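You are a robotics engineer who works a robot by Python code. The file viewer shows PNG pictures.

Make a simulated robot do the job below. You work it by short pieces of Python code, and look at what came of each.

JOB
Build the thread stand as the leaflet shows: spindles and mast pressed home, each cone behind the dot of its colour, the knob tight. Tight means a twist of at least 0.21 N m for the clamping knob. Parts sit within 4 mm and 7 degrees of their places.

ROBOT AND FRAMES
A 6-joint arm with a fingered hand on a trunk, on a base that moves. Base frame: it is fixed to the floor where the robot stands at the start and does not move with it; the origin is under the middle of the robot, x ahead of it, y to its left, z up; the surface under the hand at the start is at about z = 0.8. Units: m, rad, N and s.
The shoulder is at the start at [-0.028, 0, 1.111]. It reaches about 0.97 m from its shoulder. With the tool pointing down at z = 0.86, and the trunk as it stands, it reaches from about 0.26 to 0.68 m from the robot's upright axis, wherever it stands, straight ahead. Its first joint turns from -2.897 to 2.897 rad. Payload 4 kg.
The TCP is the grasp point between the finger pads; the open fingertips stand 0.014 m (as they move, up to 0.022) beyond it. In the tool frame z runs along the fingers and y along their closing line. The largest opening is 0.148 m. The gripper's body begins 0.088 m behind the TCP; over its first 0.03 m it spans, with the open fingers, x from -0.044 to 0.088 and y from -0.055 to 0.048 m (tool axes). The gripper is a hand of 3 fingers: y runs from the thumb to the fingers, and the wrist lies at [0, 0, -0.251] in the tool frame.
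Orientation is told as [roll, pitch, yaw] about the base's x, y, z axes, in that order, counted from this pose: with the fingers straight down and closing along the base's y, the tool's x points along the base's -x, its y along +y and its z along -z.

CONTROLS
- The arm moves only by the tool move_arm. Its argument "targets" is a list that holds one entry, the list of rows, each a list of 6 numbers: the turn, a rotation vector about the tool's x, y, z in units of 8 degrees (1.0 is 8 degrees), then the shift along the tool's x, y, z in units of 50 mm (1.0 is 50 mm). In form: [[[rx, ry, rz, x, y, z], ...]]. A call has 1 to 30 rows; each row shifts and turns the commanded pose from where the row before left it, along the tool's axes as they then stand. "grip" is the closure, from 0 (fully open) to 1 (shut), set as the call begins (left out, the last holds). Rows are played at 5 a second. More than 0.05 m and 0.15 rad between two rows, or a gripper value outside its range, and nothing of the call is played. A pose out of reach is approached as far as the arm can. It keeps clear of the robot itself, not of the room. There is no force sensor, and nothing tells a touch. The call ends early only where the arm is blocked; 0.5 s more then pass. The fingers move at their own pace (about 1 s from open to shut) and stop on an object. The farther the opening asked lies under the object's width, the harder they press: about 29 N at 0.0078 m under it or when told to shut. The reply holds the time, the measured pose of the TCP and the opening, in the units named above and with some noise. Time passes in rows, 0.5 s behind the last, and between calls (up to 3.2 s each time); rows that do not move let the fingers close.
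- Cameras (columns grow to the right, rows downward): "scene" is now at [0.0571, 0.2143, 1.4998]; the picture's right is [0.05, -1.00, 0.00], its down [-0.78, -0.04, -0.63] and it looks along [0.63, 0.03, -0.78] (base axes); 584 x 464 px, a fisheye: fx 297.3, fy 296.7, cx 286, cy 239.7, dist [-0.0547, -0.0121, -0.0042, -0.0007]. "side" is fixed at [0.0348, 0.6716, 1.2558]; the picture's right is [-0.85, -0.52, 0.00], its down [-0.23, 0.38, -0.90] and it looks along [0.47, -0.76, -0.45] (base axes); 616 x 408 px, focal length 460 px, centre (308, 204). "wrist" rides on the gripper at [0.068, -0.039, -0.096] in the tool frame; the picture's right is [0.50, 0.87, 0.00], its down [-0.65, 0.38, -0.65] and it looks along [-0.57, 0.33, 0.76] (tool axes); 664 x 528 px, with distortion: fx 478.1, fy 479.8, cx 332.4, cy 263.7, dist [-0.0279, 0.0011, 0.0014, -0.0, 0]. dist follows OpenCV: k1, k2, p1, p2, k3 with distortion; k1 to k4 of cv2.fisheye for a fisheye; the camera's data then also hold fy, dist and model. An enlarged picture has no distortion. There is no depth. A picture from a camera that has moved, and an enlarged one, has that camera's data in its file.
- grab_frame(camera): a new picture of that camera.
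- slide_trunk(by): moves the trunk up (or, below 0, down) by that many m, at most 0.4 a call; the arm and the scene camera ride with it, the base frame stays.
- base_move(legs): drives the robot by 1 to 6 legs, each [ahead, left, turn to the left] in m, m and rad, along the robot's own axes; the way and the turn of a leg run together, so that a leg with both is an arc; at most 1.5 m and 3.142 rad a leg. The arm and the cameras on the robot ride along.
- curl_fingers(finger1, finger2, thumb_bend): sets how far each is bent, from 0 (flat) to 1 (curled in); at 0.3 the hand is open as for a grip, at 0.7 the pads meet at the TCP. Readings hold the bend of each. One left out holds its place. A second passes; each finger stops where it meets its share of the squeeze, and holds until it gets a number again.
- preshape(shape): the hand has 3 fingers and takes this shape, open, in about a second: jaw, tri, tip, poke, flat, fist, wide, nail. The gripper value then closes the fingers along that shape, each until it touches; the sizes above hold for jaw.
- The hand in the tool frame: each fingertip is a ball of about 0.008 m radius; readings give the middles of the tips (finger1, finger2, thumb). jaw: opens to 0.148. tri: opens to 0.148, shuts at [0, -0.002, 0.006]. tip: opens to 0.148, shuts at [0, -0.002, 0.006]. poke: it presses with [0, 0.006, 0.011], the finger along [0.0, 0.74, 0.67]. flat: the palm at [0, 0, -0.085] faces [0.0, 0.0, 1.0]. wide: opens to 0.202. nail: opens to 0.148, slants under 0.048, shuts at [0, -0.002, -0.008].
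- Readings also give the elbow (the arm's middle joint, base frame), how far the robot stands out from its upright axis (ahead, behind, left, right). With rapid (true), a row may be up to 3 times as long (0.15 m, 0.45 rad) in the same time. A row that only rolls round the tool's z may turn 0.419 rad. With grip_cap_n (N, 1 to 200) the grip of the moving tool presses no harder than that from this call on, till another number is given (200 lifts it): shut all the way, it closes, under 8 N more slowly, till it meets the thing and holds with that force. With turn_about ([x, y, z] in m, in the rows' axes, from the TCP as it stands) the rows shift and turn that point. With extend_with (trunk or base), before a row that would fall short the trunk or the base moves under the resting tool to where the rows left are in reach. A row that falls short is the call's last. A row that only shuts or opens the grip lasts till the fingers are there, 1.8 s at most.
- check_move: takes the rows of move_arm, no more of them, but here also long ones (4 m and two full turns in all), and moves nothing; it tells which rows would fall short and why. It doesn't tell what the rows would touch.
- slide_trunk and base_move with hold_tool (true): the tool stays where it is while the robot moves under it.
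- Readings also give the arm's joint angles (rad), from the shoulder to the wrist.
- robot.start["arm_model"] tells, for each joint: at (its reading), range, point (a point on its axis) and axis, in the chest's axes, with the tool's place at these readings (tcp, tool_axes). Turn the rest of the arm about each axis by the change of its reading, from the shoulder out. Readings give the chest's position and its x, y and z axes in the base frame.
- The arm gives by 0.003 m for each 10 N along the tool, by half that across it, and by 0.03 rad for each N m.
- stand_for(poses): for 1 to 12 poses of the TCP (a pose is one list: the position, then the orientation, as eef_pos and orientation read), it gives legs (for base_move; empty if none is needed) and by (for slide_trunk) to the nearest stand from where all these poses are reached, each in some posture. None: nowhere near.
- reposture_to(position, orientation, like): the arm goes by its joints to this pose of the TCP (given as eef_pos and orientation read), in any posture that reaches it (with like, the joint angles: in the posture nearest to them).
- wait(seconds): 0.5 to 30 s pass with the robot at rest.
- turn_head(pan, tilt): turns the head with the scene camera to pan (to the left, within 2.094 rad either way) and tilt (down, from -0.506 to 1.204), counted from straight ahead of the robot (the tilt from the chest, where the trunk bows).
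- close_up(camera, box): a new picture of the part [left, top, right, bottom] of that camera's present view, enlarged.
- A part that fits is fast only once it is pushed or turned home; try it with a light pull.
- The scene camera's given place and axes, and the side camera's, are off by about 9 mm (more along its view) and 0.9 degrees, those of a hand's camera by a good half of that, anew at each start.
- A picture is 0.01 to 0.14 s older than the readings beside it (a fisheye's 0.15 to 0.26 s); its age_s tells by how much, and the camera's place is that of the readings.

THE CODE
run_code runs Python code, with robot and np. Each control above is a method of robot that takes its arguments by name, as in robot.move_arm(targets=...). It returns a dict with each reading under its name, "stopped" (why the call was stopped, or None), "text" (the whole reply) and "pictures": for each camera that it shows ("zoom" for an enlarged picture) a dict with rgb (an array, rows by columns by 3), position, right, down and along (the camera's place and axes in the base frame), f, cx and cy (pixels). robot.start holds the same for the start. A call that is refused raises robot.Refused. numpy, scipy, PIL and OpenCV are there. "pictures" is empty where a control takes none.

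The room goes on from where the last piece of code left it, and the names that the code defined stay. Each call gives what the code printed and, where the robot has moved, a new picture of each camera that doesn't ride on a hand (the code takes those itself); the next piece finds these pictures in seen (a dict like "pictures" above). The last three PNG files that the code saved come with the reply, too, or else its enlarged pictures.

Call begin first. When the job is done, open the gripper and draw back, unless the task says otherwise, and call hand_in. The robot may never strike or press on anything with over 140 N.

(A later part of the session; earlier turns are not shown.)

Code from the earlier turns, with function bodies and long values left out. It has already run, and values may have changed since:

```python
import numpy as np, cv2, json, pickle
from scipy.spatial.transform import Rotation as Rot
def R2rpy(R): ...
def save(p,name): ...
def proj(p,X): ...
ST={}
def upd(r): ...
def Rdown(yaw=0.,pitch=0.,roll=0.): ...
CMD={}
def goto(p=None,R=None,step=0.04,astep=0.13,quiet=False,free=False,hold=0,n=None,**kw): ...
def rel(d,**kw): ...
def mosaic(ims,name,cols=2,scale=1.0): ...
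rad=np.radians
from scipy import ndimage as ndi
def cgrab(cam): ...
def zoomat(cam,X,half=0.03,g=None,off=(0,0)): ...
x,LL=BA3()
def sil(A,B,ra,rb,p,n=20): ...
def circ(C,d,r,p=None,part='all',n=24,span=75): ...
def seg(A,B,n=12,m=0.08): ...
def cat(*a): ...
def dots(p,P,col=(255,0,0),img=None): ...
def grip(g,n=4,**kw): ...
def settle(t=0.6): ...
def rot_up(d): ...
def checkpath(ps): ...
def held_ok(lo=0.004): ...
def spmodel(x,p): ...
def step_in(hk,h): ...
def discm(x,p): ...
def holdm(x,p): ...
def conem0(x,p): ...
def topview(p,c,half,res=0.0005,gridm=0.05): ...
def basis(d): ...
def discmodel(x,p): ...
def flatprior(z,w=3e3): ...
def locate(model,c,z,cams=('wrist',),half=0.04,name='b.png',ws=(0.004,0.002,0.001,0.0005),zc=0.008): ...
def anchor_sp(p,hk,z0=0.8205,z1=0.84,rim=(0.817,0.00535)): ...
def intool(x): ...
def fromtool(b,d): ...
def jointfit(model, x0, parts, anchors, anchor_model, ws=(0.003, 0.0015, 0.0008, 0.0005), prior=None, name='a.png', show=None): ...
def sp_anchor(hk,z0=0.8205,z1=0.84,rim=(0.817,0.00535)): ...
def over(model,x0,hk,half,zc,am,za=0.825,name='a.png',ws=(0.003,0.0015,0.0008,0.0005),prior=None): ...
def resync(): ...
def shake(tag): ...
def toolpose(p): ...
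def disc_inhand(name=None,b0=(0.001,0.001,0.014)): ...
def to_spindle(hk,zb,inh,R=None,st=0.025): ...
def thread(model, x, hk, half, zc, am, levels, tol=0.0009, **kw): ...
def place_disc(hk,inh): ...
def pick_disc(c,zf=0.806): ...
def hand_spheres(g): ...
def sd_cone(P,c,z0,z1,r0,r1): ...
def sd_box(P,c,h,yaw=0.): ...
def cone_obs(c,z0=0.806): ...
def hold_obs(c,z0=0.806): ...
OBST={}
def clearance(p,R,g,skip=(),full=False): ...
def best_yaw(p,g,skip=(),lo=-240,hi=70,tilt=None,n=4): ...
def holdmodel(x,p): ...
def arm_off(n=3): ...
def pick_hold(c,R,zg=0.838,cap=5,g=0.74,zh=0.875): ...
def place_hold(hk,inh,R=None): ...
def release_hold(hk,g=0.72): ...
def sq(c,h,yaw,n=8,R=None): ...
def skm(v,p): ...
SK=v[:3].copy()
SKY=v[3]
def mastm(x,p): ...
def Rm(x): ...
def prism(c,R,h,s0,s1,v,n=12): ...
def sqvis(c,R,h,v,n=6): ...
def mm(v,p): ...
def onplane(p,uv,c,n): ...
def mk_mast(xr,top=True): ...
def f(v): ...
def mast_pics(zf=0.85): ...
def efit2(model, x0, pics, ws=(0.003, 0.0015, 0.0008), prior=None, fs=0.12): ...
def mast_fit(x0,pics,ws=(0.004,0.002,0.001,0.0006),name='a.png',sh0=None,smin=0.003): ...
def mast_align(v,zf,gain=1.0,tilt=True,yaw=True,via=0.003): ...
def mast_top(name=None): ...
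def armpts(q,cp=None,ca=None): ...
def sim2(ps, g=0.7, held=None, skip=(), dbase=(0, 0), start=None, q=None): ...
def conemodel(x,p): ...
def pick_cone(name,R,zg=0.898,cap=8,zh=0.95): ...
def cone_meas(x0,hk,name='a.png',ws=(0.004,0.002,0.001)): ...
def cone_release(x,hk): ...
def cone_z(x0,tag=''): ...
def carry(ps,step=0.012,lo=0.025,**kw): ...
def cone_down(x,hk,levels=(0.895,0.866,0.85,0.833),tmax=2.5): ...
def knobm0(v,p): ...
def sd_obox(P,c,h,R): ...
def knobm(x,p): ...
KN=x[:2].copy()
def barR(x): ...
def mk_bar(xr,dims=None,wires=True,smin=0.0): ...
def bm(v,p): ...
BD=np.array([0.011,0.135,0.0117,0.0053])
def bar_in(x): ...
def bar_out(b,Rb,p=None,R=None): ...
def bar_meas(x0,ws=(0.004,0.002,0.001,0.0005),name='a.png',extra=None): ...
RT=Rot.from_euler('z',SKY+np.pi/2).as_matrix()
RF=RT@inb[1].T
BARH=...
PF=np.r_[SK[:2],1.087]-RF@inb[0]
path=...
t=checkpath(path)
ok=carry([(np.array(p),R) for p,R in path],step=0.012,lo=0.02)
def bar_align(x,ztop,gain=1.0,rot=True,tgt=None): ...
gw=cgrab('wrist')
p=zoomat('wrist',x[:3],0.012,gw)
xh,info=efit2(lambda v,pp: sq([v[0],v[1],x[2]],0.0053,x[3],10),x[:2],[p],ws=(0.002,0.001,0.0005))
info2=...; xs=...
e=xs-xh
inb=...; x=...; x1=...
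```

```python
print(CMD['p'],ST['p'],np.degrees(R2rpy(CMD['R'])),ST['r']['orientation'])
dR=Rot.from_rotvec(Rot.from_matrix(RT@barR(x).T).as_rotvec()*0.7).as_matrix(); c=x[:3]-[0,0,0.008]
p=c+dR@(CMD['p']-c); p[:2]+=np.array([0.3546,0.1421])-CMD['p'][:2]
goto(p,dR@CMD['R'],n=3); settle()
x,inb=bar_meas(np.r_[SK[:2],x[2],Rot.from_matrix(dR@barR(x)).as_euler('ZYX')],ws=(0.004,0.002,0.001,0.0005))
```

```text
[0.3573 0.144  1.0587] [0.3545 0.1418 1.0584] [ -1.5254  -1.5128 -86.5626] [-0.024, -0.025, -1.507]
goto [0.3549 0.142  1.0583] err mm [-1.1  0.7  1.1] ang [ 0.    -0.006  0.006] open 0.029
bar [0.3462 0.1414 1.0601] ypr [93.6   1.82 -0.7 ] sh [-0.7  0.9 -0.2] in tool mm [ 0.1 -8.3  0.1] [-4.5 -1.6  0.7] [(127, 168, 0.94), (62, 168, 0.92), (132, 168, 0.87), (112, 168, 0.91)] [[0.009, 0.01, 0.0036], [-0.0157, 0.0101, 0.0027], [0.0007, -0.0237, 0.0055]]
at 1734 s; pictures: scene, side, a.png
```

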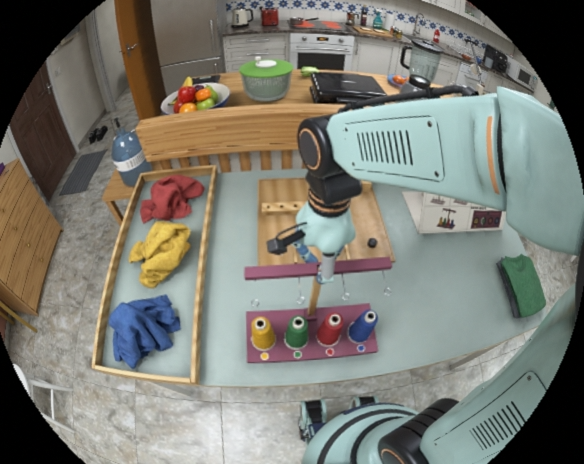

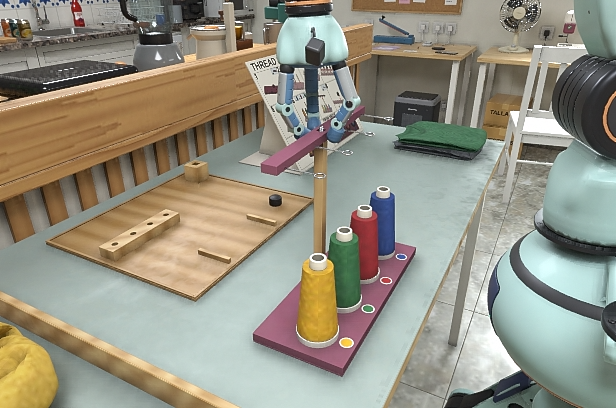

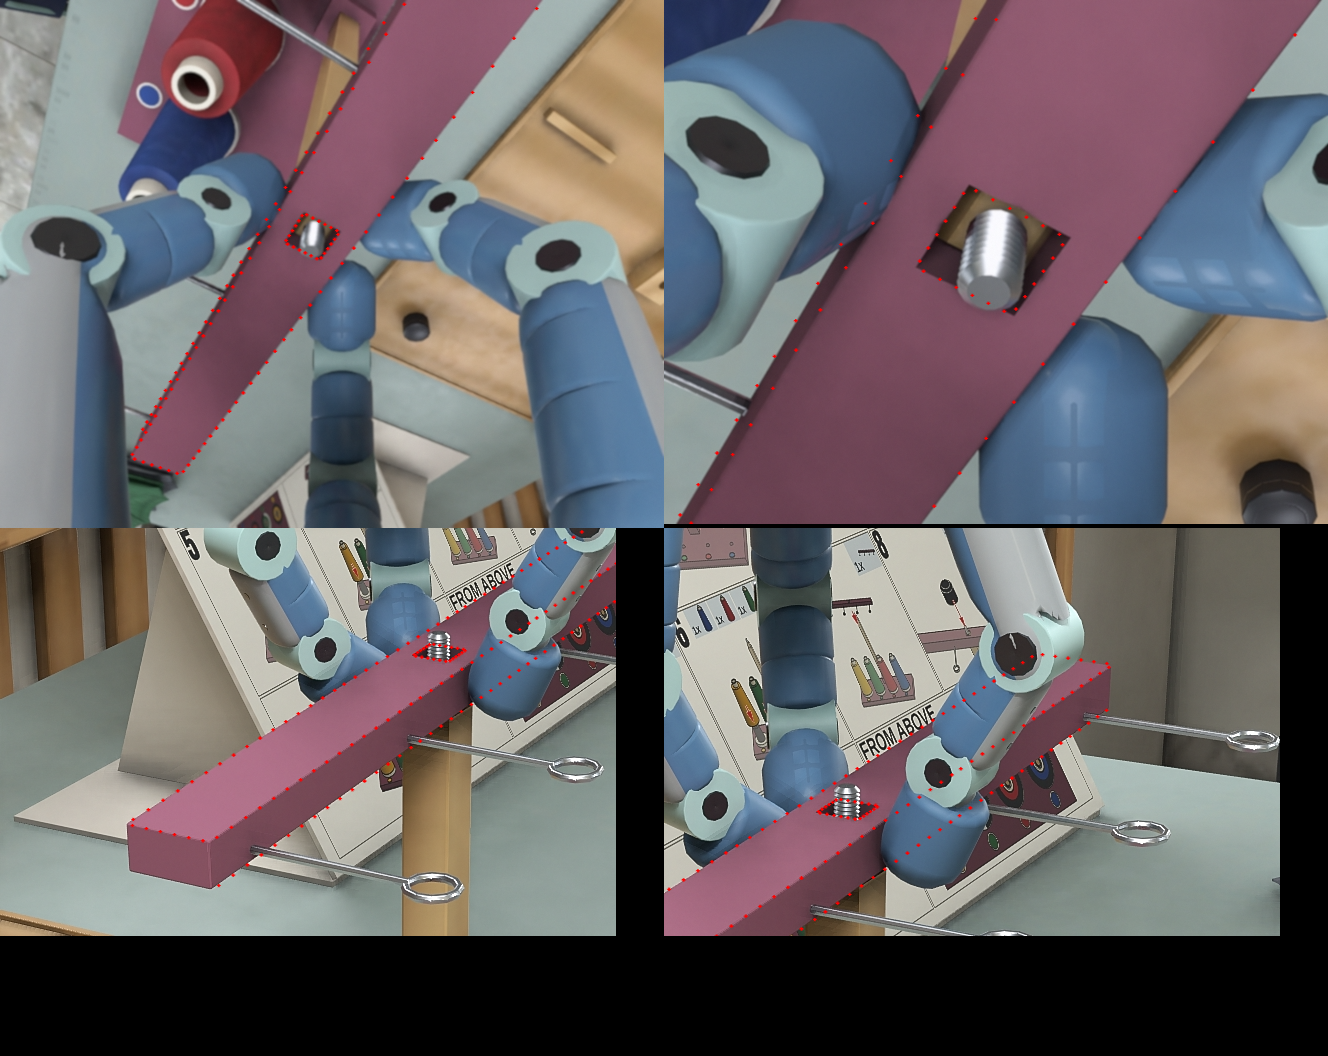

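```python
rel([0.0003,-0.0005,-0.0045],step=0.0015); settle()
x,inb=bar_meas(np.r_[SK[:2],1.057,x[3],x[4]*0.5,x[5]*0.5],ws=(0.004,0.002,0.001,0.0005))
```

```text
goto [0.3552 0.1415 1.0538] err mm [-0.3 -0.   0.4] ang [ 0.    -0.006  0.006] open 0.0289
bar [0.3466 0.1405 1.0559] ypr [93.76  0.15 -0.17] sh [-0.7  1.3 -1.2] in tool mm [ 1.1 -9.   0. ] [-4.   0.1  0.5] [(127, 168, 0.97), (65, 168, 0.92), (131, 168, 0.89), (108, 168, 0.92)] [[0.009, 0.01, 0.0036], [-0.0132, 0.01, 0.0032], [0.0007, -0.0237, 0.0055]]
at 1736 s; pictures: scene, side, a.png
```

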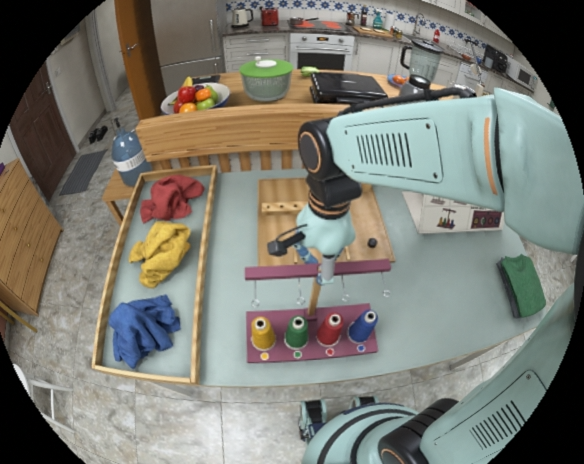

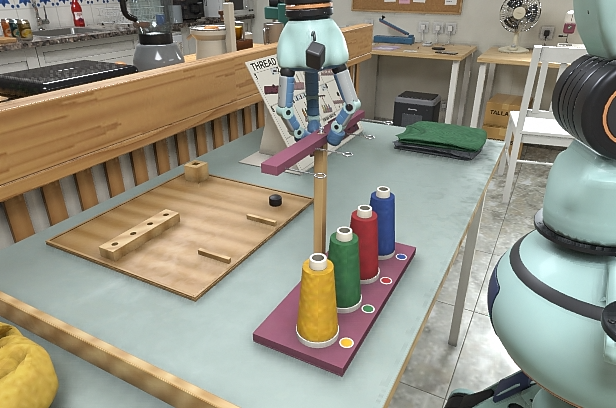

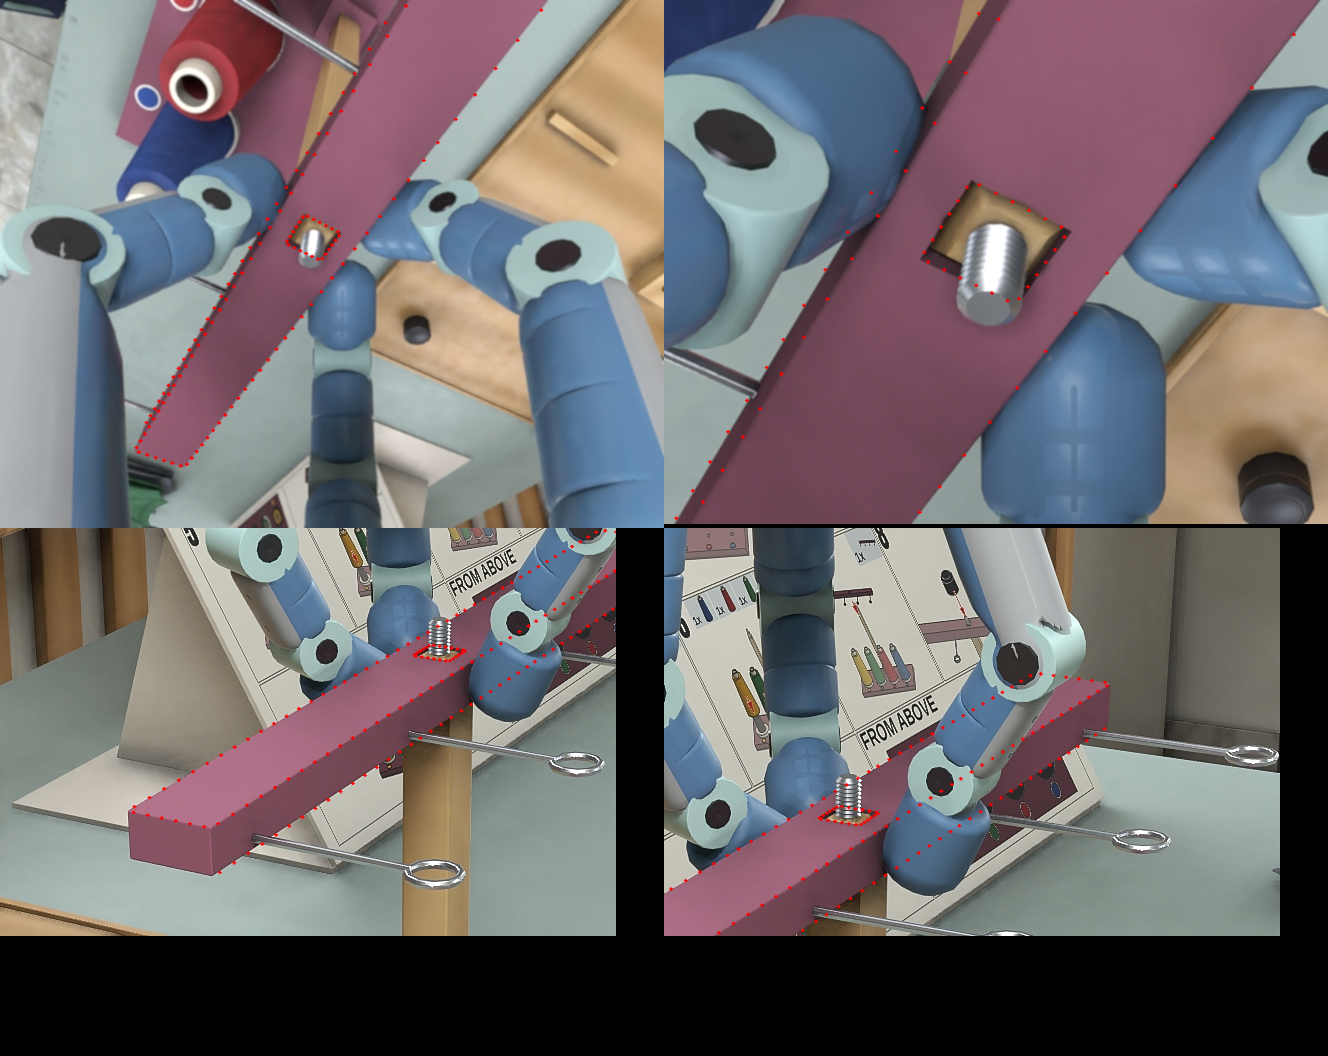

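```python
rel([0,0,0.001],quiet=True); grip(0.6,6); rel([0,0,0.05],step=0.01); settle()
x,_=bar_meas(x,ws=(0.003,0.001,0.0005)); BXF=x.copy()
OBST['bar']=lambda P: sd_obox(P,[SK[0],SK[1],1.05],[0.135,0.011,0.0062],RT)
OBST['wires']=lambda P: np.min([sd_obox(P,np.array([SK[0],SK[1],1.05])+RT@[s,0.037,-0.005],[0.006,0.028,0.002],RT) for s in (-0.1167,-0.0389,0.0389,0.1167)],0)
```

```text
grip 0.6 open 0.0607 bend [0.54, 0.54, 0.54] tips [[0.0332, 0.019, 0.005], [-0.0328, 0.0191, 0.0065], [0.0009, -0.0379, 0.0063]]
goto [0.3552 0.1415 1.1048] err mm [-1.2  0.9 -0.6] ang [ 0.    -0.006  0.006] open 0.0607
bar [0.3478 0.139  1.0553] ypr [93.23  0.13 -0.14] sh [-0.8  2.  -1.2] in tool mm [-0.7 -3.7 50.2] [-4.   0.1  1. ] [(122, 168, 0.87), (55, 168, 0.87), (151, 168, 0.93), (130, 168, 0.88)] [[0.0332, 0.019, 0.005], [-0.0328, 0.0191, 0.0065], [0.0009, -0.0379, 0.0063]]
at 1741 s; pictures: scene, side, a.png
```

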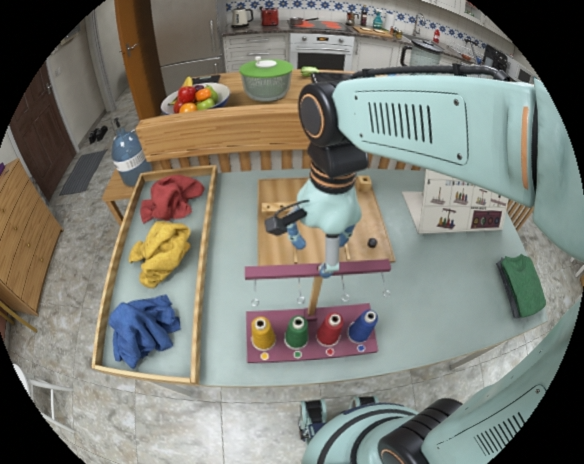

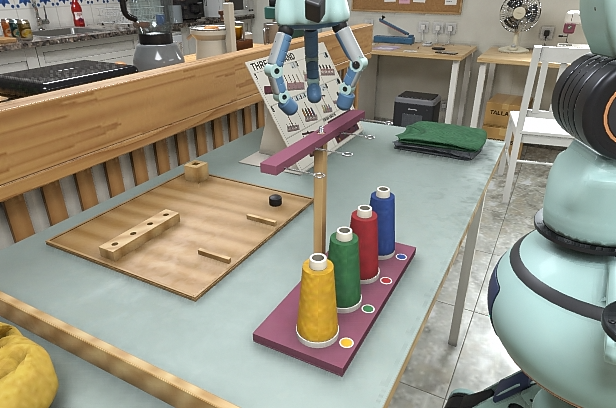

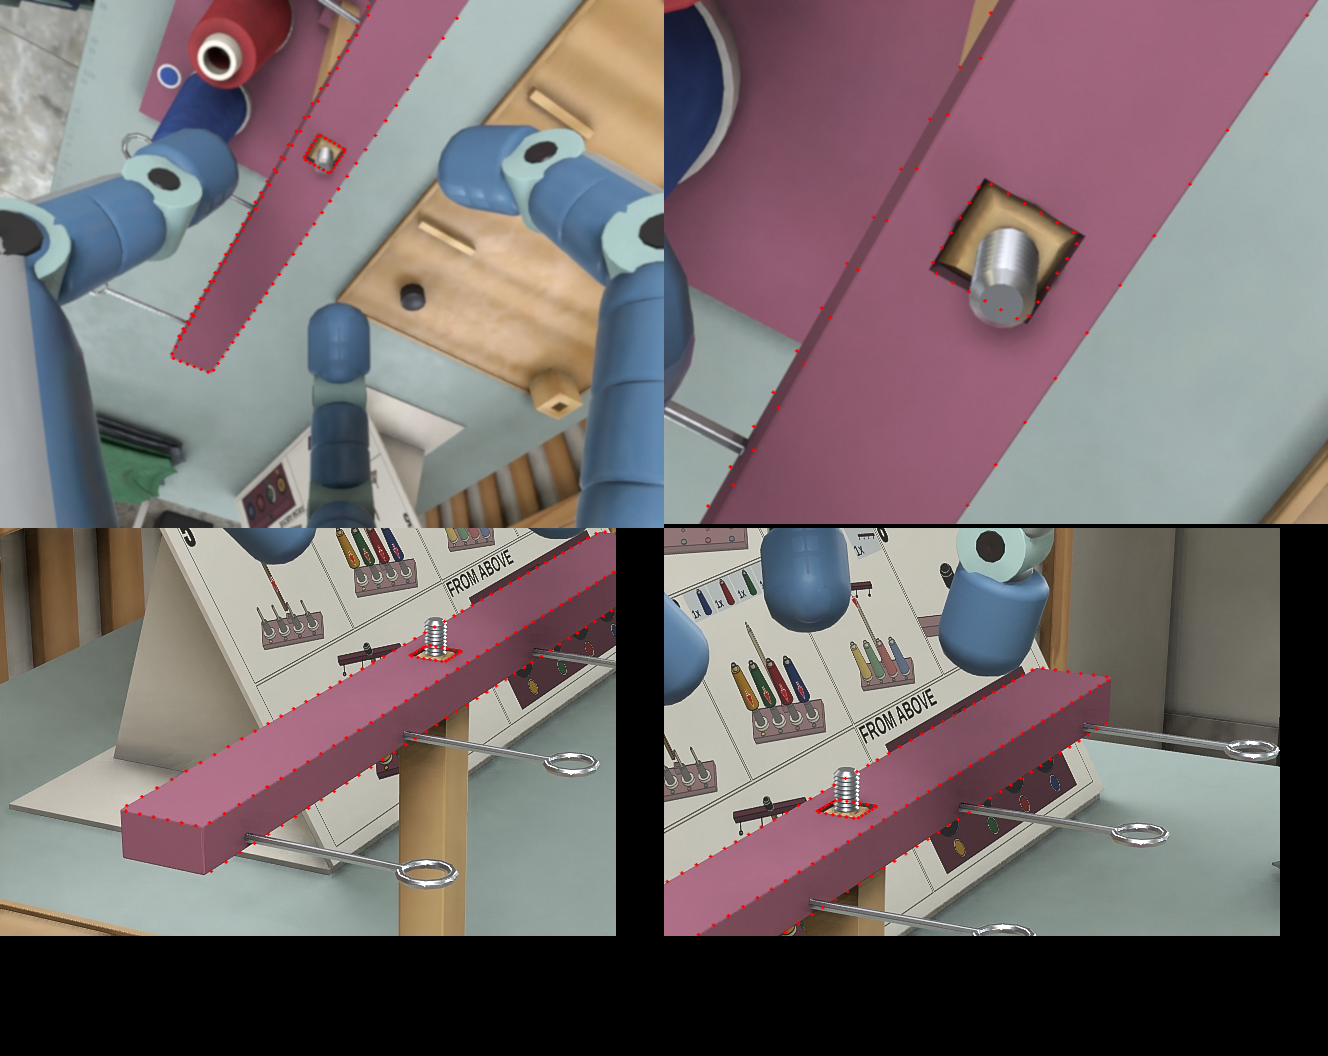

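```python
upd(robot.preshape(shape='tri')); grip(0.75,5,grip_cap_n=10)
RK=Rdown(rad(-30)); P=np.r_[KN,0.8232]
path=[([0.36,0.14,1.12],CMD['R']),([0.50,0.05,1.12],RK),([0.56,-0.04,1.0],RK),(P+[0,0,0.03],RK),(P,RK),(P+[0,0,0.03],RK),([0.50,0.05,0.90],RK),([0.47,0.14,1.11],RK),(np.r_[SK[:2],1.10],RK)]
sim2(path,0.75,None,('knob',)); t=checkpath(path); print(t)
for p,R in path[:4]: goto(p,R,quiet=True)
print(arm_off(6)); goto(path[3][0],quiet=True); settle()
xs=[]
for k in range(2):
    x=locate(knobm,KN,0.806,cams=('wrist',),half=0.025,name='b.png',ws=(0.003,0.002,0.001)); xs.append(x[:2]-ST['p'][:2]+CMD['p'][:2]); rel([0,0,-0.003],quiet=True); settle()
print(xs)
```

```text
grip 0.75 open 0.0369 bend [0.6, 0.6, 0.6] tips [[0.0238, 0.0131, 0.0059], [-0.0231, 0.0127, 0.0061], [0.0006, -0.0261, 0.0064]]
[0.36 0.14 1.12] q [-0.41 -0.07  1.94 -0.04  1.2   0.36] err 0.0 hand (34.5, 'mast') arm (211, 'wires') held 
[0.5  0.05 1.12] q [-0.11  0.17  1.61 -0.02  1.22 -0.93] err 0.0 hand (41.8, 'mast') arm (205, 'wires') held 
[ 0.56 -0.04  1.  ] q [ 0.08  0.44  1.55  0.01  1.01 -1.13] err 0.0 hand (103.8, 'bar') arm (182, 'wires') held 
[ 0.571 -0.054  0.853] q [ 0.1   0.69  1.58  0.02  0.73 -1.16] err 0.0 hand (101.1, 'bar') arm (120, 'bar') held 
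[ 0.571 -0.054  0.823] q [ 0.1   0.74  1.57  0.02  0.68 -1.16] err 0.0 hand (144.7, 'bar') arm (105, 'bar') held 
[ 0.571 -0.054  0.853] q [ 0.1   0.69  1.58  0.02  0.73 -1.16] err 0.0 hand (136.2, 'bar') arm (113, 'bar') held 
[0.5  0.05 0.9 ] q [-0.1   0.46  1.86 -0.02  0.67 -0.93] err 0.0 hand (41.0, 'bar') arm (111, 'bar') held 
[0.47 0.14 1.11] q [-0.32  0.16  1.67 -0.05  1.18 -0.71] err 0.0 hand (23.1, 'bar') arm (123, 'bar') held 
[0.347 0.142 1.1  ] q [-0.44 -0.12  2.07 -0.07  1.07 -0.57] err 0.0 hand (23.9, 'mast') arm (209, 'wires') held 
('every row is in reach', 16)
[-0.5  0.5  0.8]
located [ 0.5707 -0.0529  0.806 ] [(52, 52, 0.67)] rel tcp mm [-0.4  0.7]
located [ 0.5732 -0.0539  0.806 ] [(52, 52, 0.73)] rel tcp mm [2.3 0.2]
[array([ 0.5706, -0.0531]), array([ 0.5732, -0.0537])]
at 1757 s; pictures: scene, side, b.png
```

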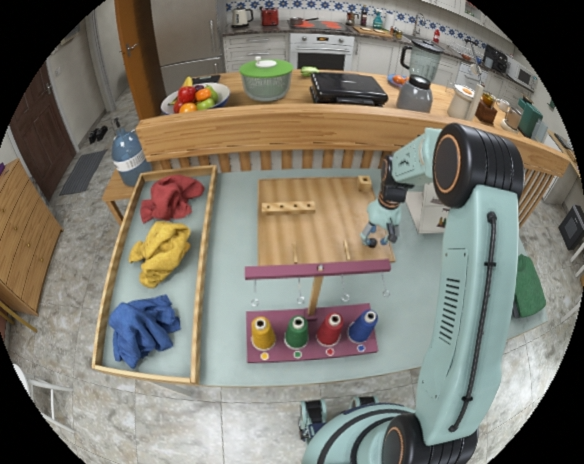

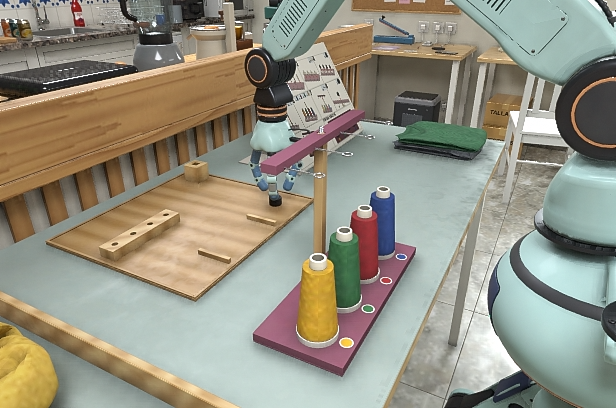

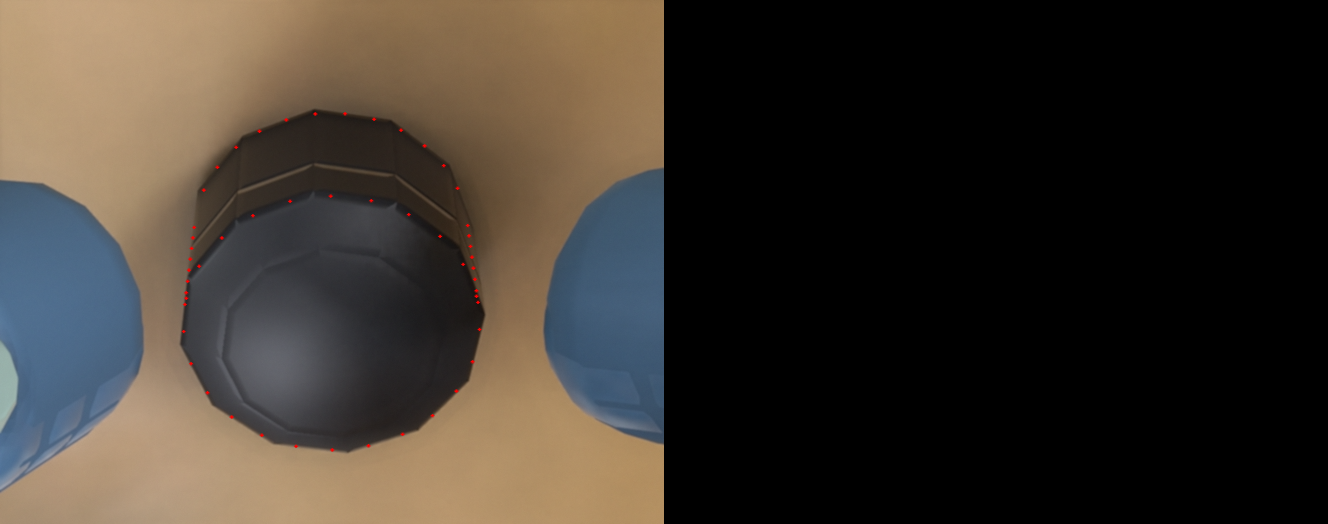

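```python
def mk_knob(xr,dims=(0.0139,0.0162),free=False):
    def m(x,p):
        r,h=(x[6:8] if free else dims); c=np.array(x[:3]); R=Rm(x); v=Rm(xr).T@(p['position']-np.array(xr[:3]))
        V=lambda k,z: c+R@[r*np.cos(k*np.pi/6),r*np.sin(k*np.pi/6),z]; parts=[]
        vis=[v[0]*np.cos((k+.5)*np.pi/6)+v[1]*np.sin((k+.5)*np.pi/6)>0.0135+0.12*np.hypot(v[0],v[1]) for k in range(12)]
        for k in range(12):
            parts.append(seg(V(k,h),V(k+1,h),4,0.15))
            if vis[k]: parts.append(seg(V(k,0),V(k+1,0),4,0.15))
        return cat(*parts)
    return m
gw=cgrab('wrist'); pk=[zoomat('wrist',np.r_[KN,0.815],0.022,gw),zoomat('side',np.r_[KN,0.815],0.02)]
x0=np.r_[0.572,-0.0535,0.806,0,0,rad(7),0.0139,0.0162]; m=mk_knob(x0,free=True)
def km(v,p):
    P,T=m(v,p); return (P+v[8:11] if p is pk[0] else P),T
v,info=efit2(km,np.r_[x0,0,0,0],pk,ws=(0.003,0.0015,0.0008,0.0005),prior=lambda v:np.r_[v[8:]/0.0007*0.15,(v[2]-0.806)*3000,v[3]*100,v[4]*100]); print(v,np.degrees(v[5]),info)
mosaic([dots(p,km(v,p)[0]) for p in pk],'b.png'); KD=tuple(v[6:8]); KX=v[:6].copy()
```

```text
[ 0.5715 -0.0538  0.806   0.0009  0.0007  0.1051  0.0139  0.0161  0.0002 -0.0002  0.0003] 6.02283243198839 [(68, 68, 0.76), (71, 72, 0.79)]
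at 1757 s; pictures: b.png
```

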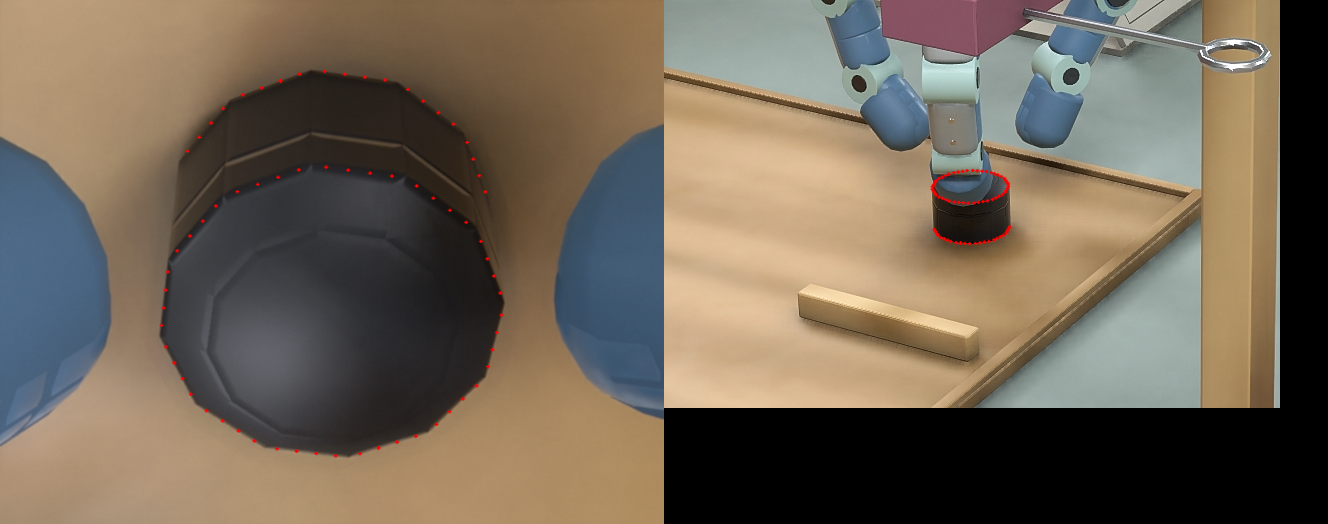

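```python
KD=(0.0139,0.0161); RK=Rdown(rad(-39)); KN=KX[:2].copy()
goto(np.r_[KN,0.84],RK,quiet=True); goto(np.r_[KN,0.8225],step=0.004); settle()
grip(1.0,10,grip_cap_n=4); rel([0,0,0.012],step=0.004); settle(); held_ok(0.018)
def knob_in(x): return ST['R'].T@(np.array(x[:3])-ST['p']),ST['R'].T@Rm(x)
def knob_out(b,Rb,p=None,R=None):
    p=ST['p'] if p is None else p; R=ST['R'] if R is None else R; M=R@Rb; d=M[:,2]; Q=rot_up(d)@M
    return np.r_[p+R@b,d[0]/d[2],d[1]/d[2],np.arctan2(Q[1,0],Q[0,0])]
def knob_hand(x0,name=None,ws=(0.003,0.0015,0.0008,0.0005)):
    p=zoomat('wrist',np.array(x0[:3])+[0,0,0.008],0.022); m=mk_knob(x0,KD)
    v,info=efit2(m,x0,[p],ws=ws); b,Rb=knob_in(v); print('knob in tool mm',np.round(b*1000,1),'axis',np.round(np.degrees(Rb[:2,2]),1),info)
    if name: save(dots(p,m(v,p)[0]),name)
    return b,Rb
ink=knob_hand(np.r_[KN,0.818,0,0,KX[5]],'b.png'); del OBST['knob']
R30=Rdown(rad(30))
path=[(np.r_[KN,0.86],RK),([0.53,0.10,0.87],Rdown(rad(0))),([0.51,0.14,0.95],R30),([0.49,0.14,1.11],R30),(np.r_[SK[:2],1.11],R30),(np.r_[SK[:2],1.097],R30)]
sim2(path,0.8)
if ST['r']['opening']>0.018:
    ok=carry([(np.array(p),R) for p,R in path],step=0.012,lo=0.018); settle()
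    ink=knob_hand(knob_out(*ink),'b.png')
    gs=cgrab('side'); mosaic([cgrab('wrist'),zoomat('side',np.r_[SK[:2],1.075],0.03,gs),zoomat('scene',np.r_[SK[:2],1.07],0.03)],'a.png',cols=3,scale=0.8)
```

```text
goto [ 0.5715 -0.0538  0.8225] err mm [-0.  -0.1 -1.2] ang [-0.002  0.001  0.002] open 0.0369
grip 1.0 open 0.025 bend [0.64, 0.64, 0.63] tips [[0.0169, 0.0088, 0.0057], [-0.0173, 0.0098, 0.0056], [0.0002, -0.0203, 0.0058]]
goto [ 0.5715 -0.0538  0.8345] err mm [-0.7 -0.2 -0.7] ang [-0.002  0.001  0.002] open 0.025
open 0.025 [[0.0169, 0.0088, 0.0057], [-0.0173, 0.0098, 0.0056], [0.0002, -0.0203, 0.0058]]
knob in tool mm [-1.6  1.8 14.6] axis [10.4 -6.8] [(65, 68, 0.74)]
[ 0.572 -0.054  0.86 ] q [ 0.1   0.68  1.58  0.02  0.74 -1.  ] err 0.0 hand (129.1, 'bar') arm (117, 'bar') held 
[0.53 0.1  0.87] q [-0.19  0.59  1.72 -0.04  0.69 -1.35] err 0.0 hand (92.5, 'bar') arm (109, 'bar') held 
[0.51 0.14 0.95] q [-0.28  0.44  1.73 -0.05  0.83 -1.78] err 0.0 hand (77.7, 'bar') arm (117, 'bar') held 
[0.49 0.14 1.11] q [-0.3   0.21  1.6  -0.05  1.2  -1.77] err 0.0 hand (82.2, 'bar') arm (161, 'mast') held 
[0.347 0.142 1.11 ] q [-0.44 -0.13  2.05 -0.07  1.09 -1.62] err 0.0 hand (29.2, 'mast') arm (207, 'wires') held 
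[0.347 0.142 1.097] q [-0.44 -0.12  2.07 -0.07  1.06 -1.62] err 0.0 hand (19.5, 'mast') arm (210, 'wires') held 
[ 0.572 -0.054  0.86 ] 0.0233 [[0.0169, 0.0088, 0.0057], [-0.0175, 0.0088, 0.0067], [0.0002, -0.0203, 0.0058]]
[0.53 0.1  0.87] 0.0241 [[0.0169, 0.0088, 0.0057], [-0.0177, 0.0084, 0.006], [0.0002, -0.0203, 0.0058]]
[0.51 0.14 0.95] 0.024 [[0.0169, 0.0088, 0.0057], [-0.0176, 0.0095, 0.0061], [0.0002, -0.0203, 0.0058]]
[0.49 0.14 1.11] 0.024 [[0.0169, 0.0088, 0.0057], [-0.0176, 0.0095, 0.0061], [0.0002, -0.0203, 0.0058]]
[0.347 0.142 1.11 ] 0.024 [[0.0169, 0.0088, 0.0057], [-0.0176, 0.0095, 0.0061], [0.0002, -0.0203, 0.0058]]
[0.347 0.142 1.097] 0.0237 [[0.0169, 0.0088, 0.0057], [-0.0166, 0.0094, 0.0056], [0.0002, -0.0203, 0.0058]]
knob in tool mm [-2.8  1.8 13.5] axis [10.3 -6.2] [(65, 68, 0.74)]
at 1778 s; pictures: scene, side, b.png, a.png
```

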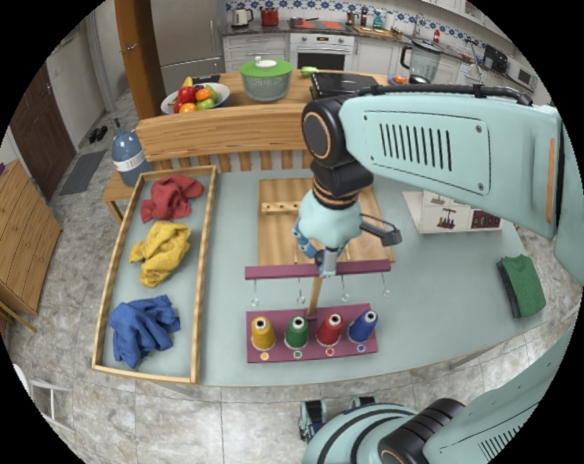

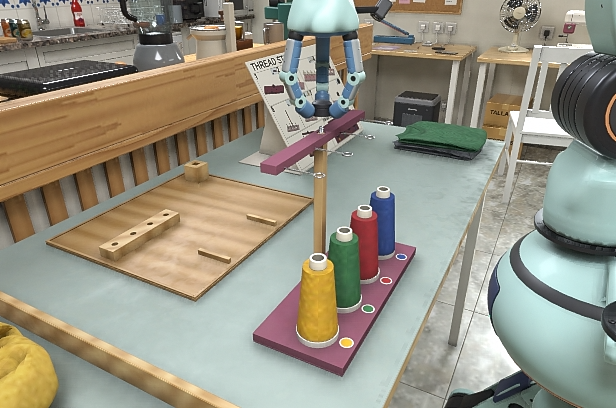

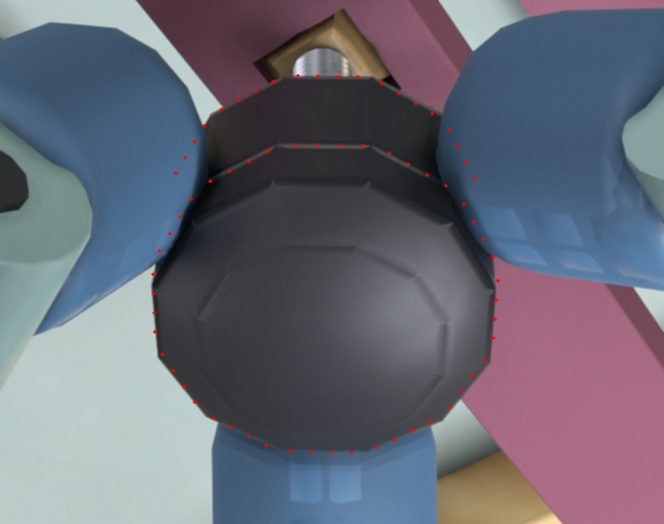

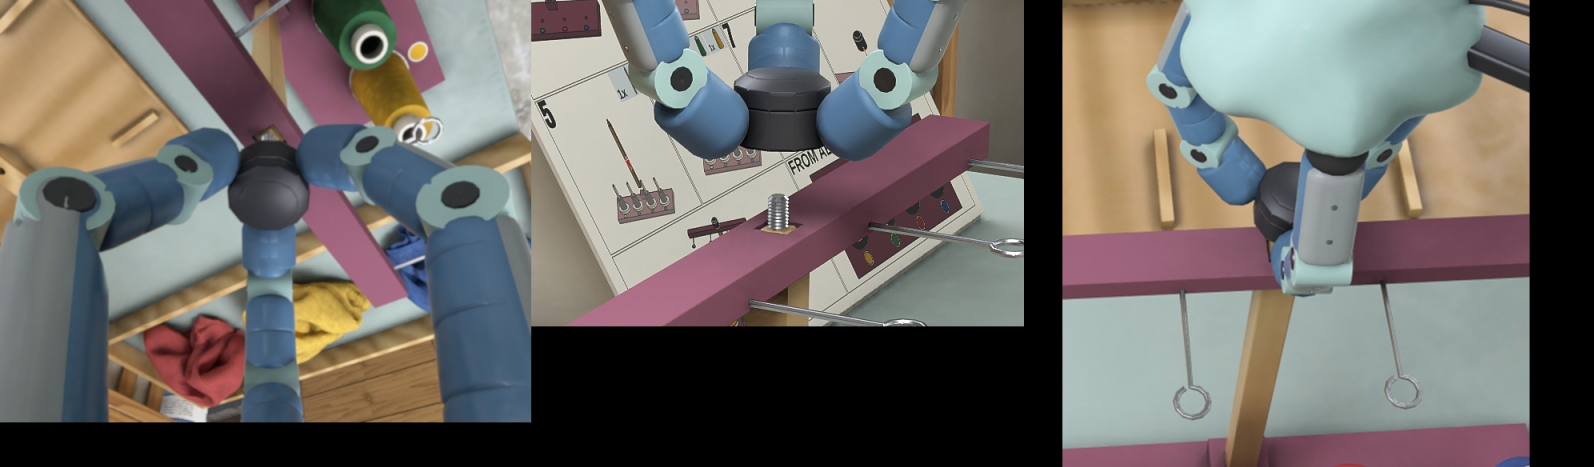

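```python
def mk_knob(xr,dims=(0.0139,0.0161),hg=0.0112):
    def m(x,p):
        r,h=dims; c=np.array(x[:3]); R=Rm(x); v=Rm(xr).T@(p['position']-np.array(xr[:3]))
        V=lambda k,z: c+R@[r*np.cos(k*np.pi/6),r*np.sin(k*np.pi/6),z]; parts=[]; hv=np.hypot(v[0],v[1]); steep=v[2]>0.7*hv
        cs=[(v[0]*np.cos((k+.5)*np.pi/6)+v[1]*np.sin((k+.5)*np.pi/6))/hv for k in range(12)]
        for k in range(12):
            if (steep and cs[k]<0.3) or cs[k]>0.75: parts.append(seg(V(k,h),V(k+1,h),4,0.15))
            if cs[k]>0.75: parts+=[seg(V(k,0),V(k+1,0),6,0.12),seg(V(k,hg),V(k+1,hg),4,0.15)]
        if not steep:
            u=np.array([-v[1],v[0]])/hv
            for sg in (1,-1):
                k=int(np.argmax([sg*(u[0]*np.cos(k*np.pi/6)+u[1]*np.sin(k*np.pi/6)) for k in range(12)])); parts.append(seg(V(k,h-0.005),V(k,h),6,0.1))
        return cat(*parts)
    return m
BREF=np.r_[SK[:2],1.0562,BXF[3:6]]
def stud_pts(p):
    c=np.r_[SK[:2],0]; return cat(sil(c+[0,0,1.057],c+[0,0,1.063],0.0028,0.0028,p,6))
def knob_meas(x0,ws=(0.0015,0.001,0.0005),name='a.png',flat=30):
    gs=cgrab('side'); gw=cgrab('wrist'); c=np.array(x0[:3])+[0,0,0.008]; mk=mk_knob(x0); mb=mk_bar(BREF,BD)
    pics=[zoomat('wrist',c,0.022,gw),zoomat('side',c-[0,0,0.008],0.02,gs),dict(gw)]; pics.append(dict(pics[1]))
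    for p,i,k in zip(pics,(0,1,0,1),'kkbb'): p['i']=i; p['kind']=k
    def model(v,p):
        P,T=mk(v,p) if p['kind']=='k' else mb(BREF,p); return P+v[6+3*p['i']:9+3*p['i']],T
    v0=np.r_[x0[:6],np.zeros(6)]; pr=lambda v:np.r_[v[6:9]/0.0008*0.15,v[9:]/0.0006*0.15,(v[3]-x0[3])*flat,(v[4]-x0[4])*flat]
    va,_=efit2(model,v0,pics[2:],ws=(0.003,0.0015,0.0008),prior=lambda v:np.r_[pr(v),(v[:3]-x0[:3])*1e4,(v[5]-x0[5])*100])
    va[:3]-=va[6:9]
    v,info=efit2(model,va,pics,ws=ws,prior=pr)
    b,Rb=knob_in(np.r_[v[:3]+v[6:9],v[3:6]])
    print('knob-stud mm',np.round((v[:2]-SK[:2])*1000,2),'z',round(v[2],4),'tilt',np.round(np.degrees(v[3:5]),1),'phi',round(np.degrees(v[5]),1),'sh',np.round(v[6:]*1000,1),'in tool',np.round(b*1000,1),info)
    if name: mosaic([dots(p,model(v,p)[0]) for p in pics],name)
    return v[:6],(b,Rb)
x0=np.r_[ST['p']+ST['R']@[-0.0003,0,0.0158],0,0,KX[5]+rad(69)]
x,ink=knob_meas(x0,ws=(0.002,0.0012,0.0008,0.0005),flat=10)
```

```text
knob-stud mm [-1.3  -4.42] z 1.081 tilt [ 1.6 -1.7] phi 74.1 sh [-0.2  3.1 -0.2  0.2  0.1 -0.3] in tool [-0.3  0.6 15.9] [(36, 70, 0.72), (48, 54, 0.85), (104, 168, 0.98), (121, 168, 0.85)]
at 1778 s; pictures: a.png
```

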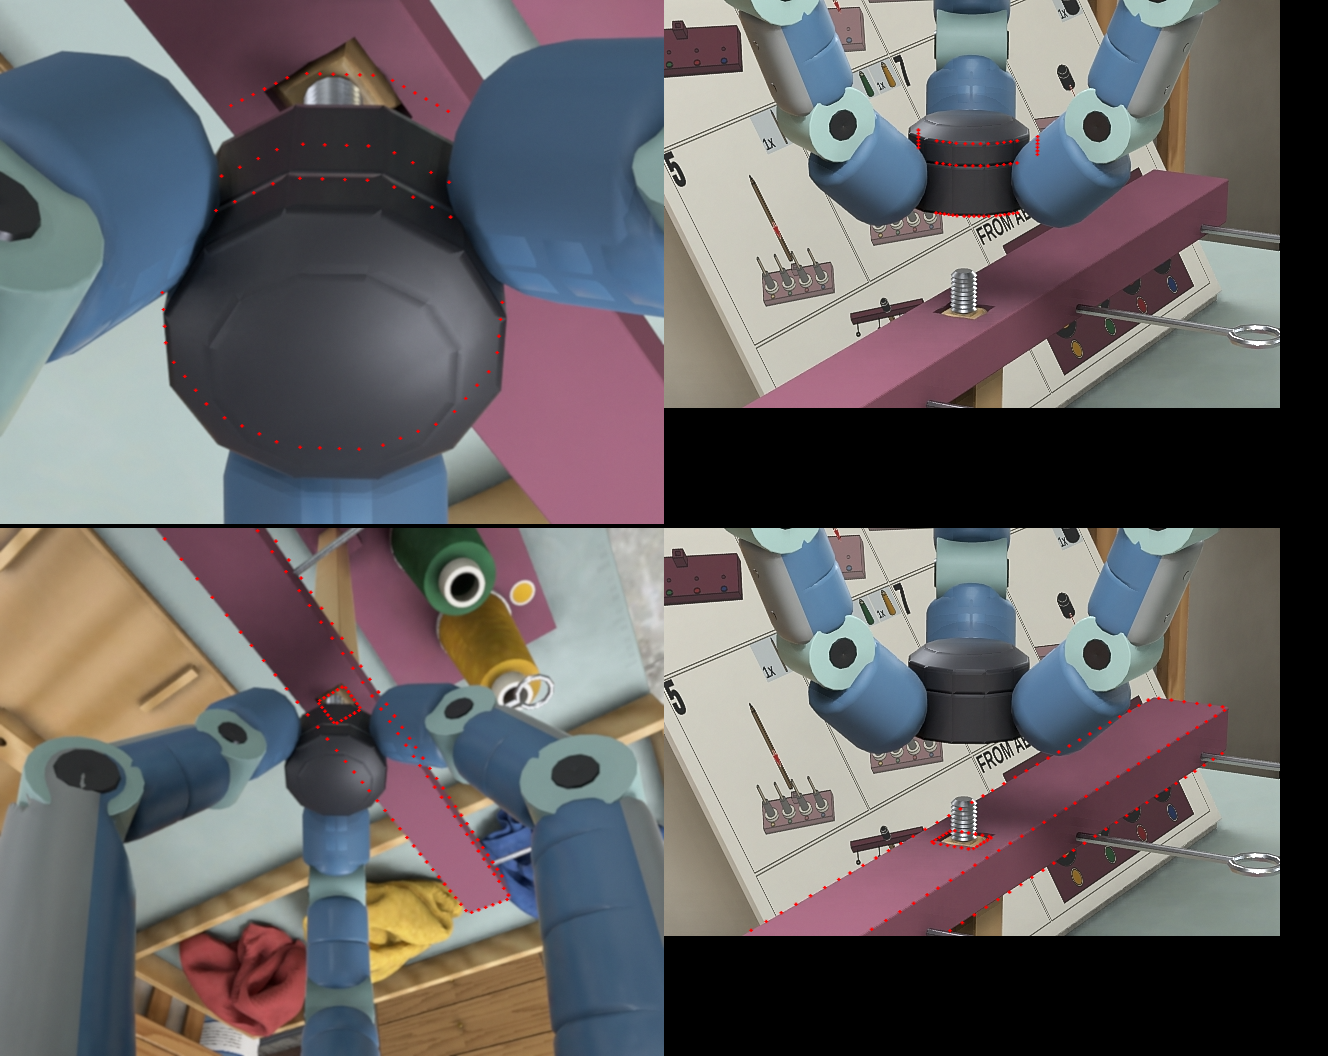

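```python
def knob_meas(x0,ws=(0.0015,0.001,0.0005),name='a.png',flat=10,search=0.0025,dzs=(0,)):
    gs=cgrab('side'); gw=cgrab('wrist'); c=np.array(x0[:3])+[0,0,0.008]; mk=mk_knob(x0); mb=mk_bar(BREF,BD)
    pics=[zoomat('wrist',c,0.022,gw),zoomat('side',c-[0,0,0.008],0.02,gs),dict(gw)]; pics.append(dict(pics[1]))
    for p,i,k in zip(pics,(0,1,0,1),'kkbb'): p['i']=i; p['kind']=k
    def model(v,p):
        P,T=mk(v,p) if p['kind']=='k' else mb(BREF,p); return P+v[6+3*p['i']:9+3*p['i']],T
    v0=np.r_[x0[:6],np.zeros(6)]; pr=lambda v:np.r_[v[6:9]/0.0008*0.15,v[9:]/0.0006*0.15,(v[3]-x0[3])*flat,(v[4]-x0[4])*flat]
    va,_=efit2(model,v0,pics[2:],ws=(0.003,0.0015,0.0008),prior=lambda v:np.r_[pr(v),(v[:3]-x0[:3])*1e4,(v[5]-x0[5])*100])
    G=[np.linalg.norm(np.dstack([ndi.gaussian_gradient_magnitude(p['rgb'][...,k].astype(np.float32),2.0 if p['i']==0 else 1.0) for k in range(3)]),axis=2) for p in pics[:2]]
    G=[np.minimum(g,np.percentile(g,97)) /np.percentile(g,97) for g in G]; P0=[model(va,p)[0] for p in pics[:2]]
    gr=np.arange(-search*2,search*2+1e-9,0.0004); D=np.array([[a,b,z] for a in gr for b in gr for z in np.arange(-0.002,0.0021,0.0004)]); sc=0
    for p,g,P in zip(pics[:2],G,P0):
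        u=proj(p,P); J=np.stack([(proj(p,P+np.eye(3)[k]*1e-3)-u)/1e-3 for k in range(3)],-1); U=u[None]+np.einsum('nik,dk->dni',J,D)
        sc=sc+ndi.map_coordinates(g,[U[...,1],U[...,0]],order=1).mean(1)
    va[:3]+=D[sc.argmax()]
    v,info=efit2(model,va,pics,ws=(0.0008,0.0005,0.0004),prior=pr)
    b,Rb=knob_in(np.r_[v[:3]+v[6:9],v[3:6]])
    print('knob-stud mm',np.round((v[:2]-SK[:2])*1000,2),'z',round(v[2],4),'tilt',np.round(np.degrees(v[3:5]),1),'phi',round(np.degrees(v[5]),1),'sh',np.round(v[6:]*1000,1),'in tool',np.round(b*1000,1),info)
    if name: mosaic([dots(p,model(v,p)[0]) for p in pics[:2]],name)
    return v[:6],(b,Rb)
x,ink=knob_meas(x0)
rel([0,0,-0.003],quiet=True); settle(); x,ink=knob_meas(x-[0,0,0.003,0,0,0])
```

```text
knob-stud mm [ 0.01 -1.87] z 1.0815 tilt [ 0.5 -1.4] phi 75.4 sh [-0.3  2.7  0.2  0.3 -0.3 -0.3] in tool [-2.5  1.8 14.9] [(70, 70, 0.96), (53, 54, 0.94), (104, 168, 0.98), (121, 168, 0.88)]
knob-stud mm [-0.18 -0.64] z 1.0777 tilt [ 0.9 -1.7] phi 74.7 sh [-0.   1.5 -0.6  0.  -0.8 -0.1] in tool [-1.4  1.  15.7] [(70, 70, 1.0), (54, 54, 0.98), (106, 168, 0.96), (127, 168, 0.91)]
at 1779 s; pictures: scene, side, a.png
```

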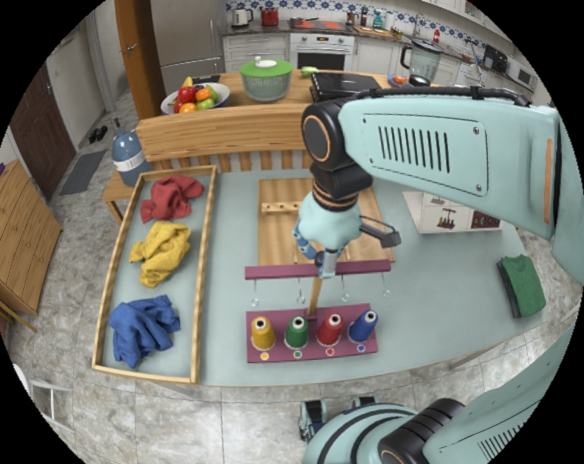

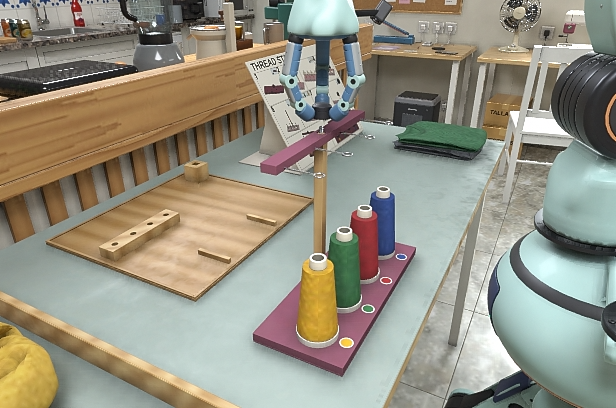

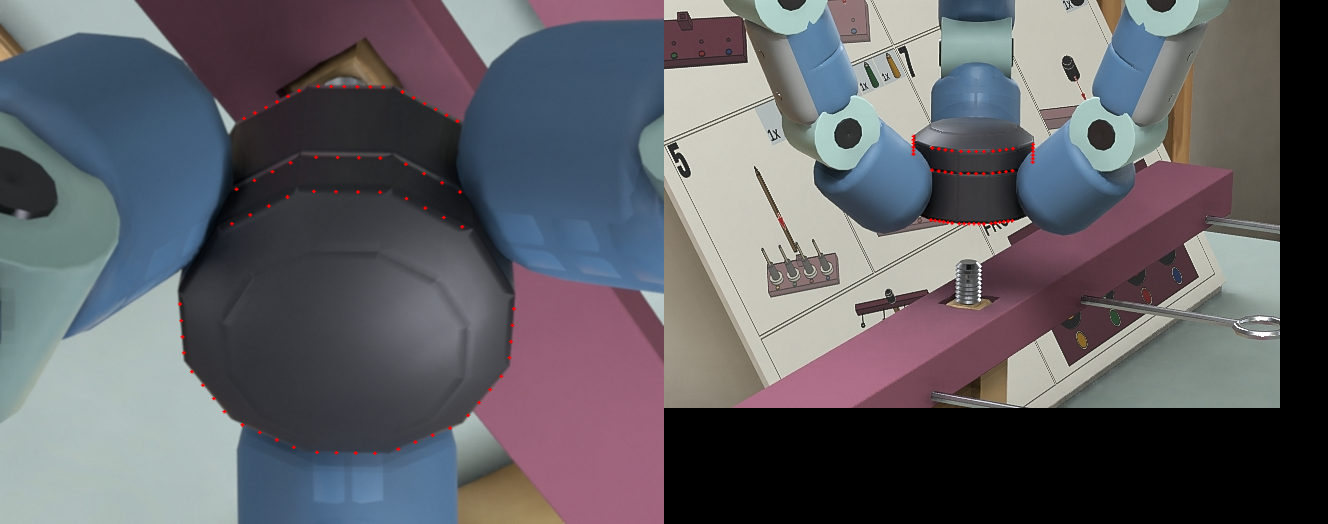

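```python
print(LL.keys())
gs=cgrab('side'); p=zoomat('side',np.r_[SK[:2],1.05],0.02,gs); RM=Rot.from_euler('z',SKY).as_matrix(); vv=RM.T@(p['position']-SK); rt=np.array([-0.86,-0.51,0])
def stm(v,pp):
    c=np.r_[SK[:2],0]+rt*v[0]; return cat(sil(c+[0,0,1.057],c+[0,0,1.0635],0.0028,0.0028,pp,12))
def mam(v,pp):
    c=np.r_[SK[:2],1.0447]+rt*v[0]; return prism(c,RM,0.007,-0.04,-0.012,vv,12)
a,i1=efit2(stm,[0.],[p],ws=(0.0012,0.0008)); b,i2=efit2(mam,[0.],[p],ws=(0.0012,0.0006)); print('stud right mm',a*1000,i1,'mast right mm',b*1000,i2)
save(dots(p,np.r_[stm(a,p)[0],mam(b,p)[0]]),'a.png')
ims=[]
for k in [k for k in LL if not k.startswith('h')][:6]:
    q=zoomat('side',LL[k],0.02,gs); ims.append(dots(q,np.r_[[LL[k]]]))
mosaic(ims[:4],'b.png',scale=0.7)
```

```text
dict_keys(['h0', 'd0', 'h1', 'd1', 'h2', 'd2', 'h3', 'd3', 'disc1', 'disc2', 'disc3', 'disc4', 'blue', 'red', 'green', 'yellow', 'holdA', 'holdB'])
stud right mm [0.2507] [(24, 24, 0.83)] mast right mm [0.1418] [(35, 36, 0.94)]
at 1779 s; pictures: a.png, b.png
```

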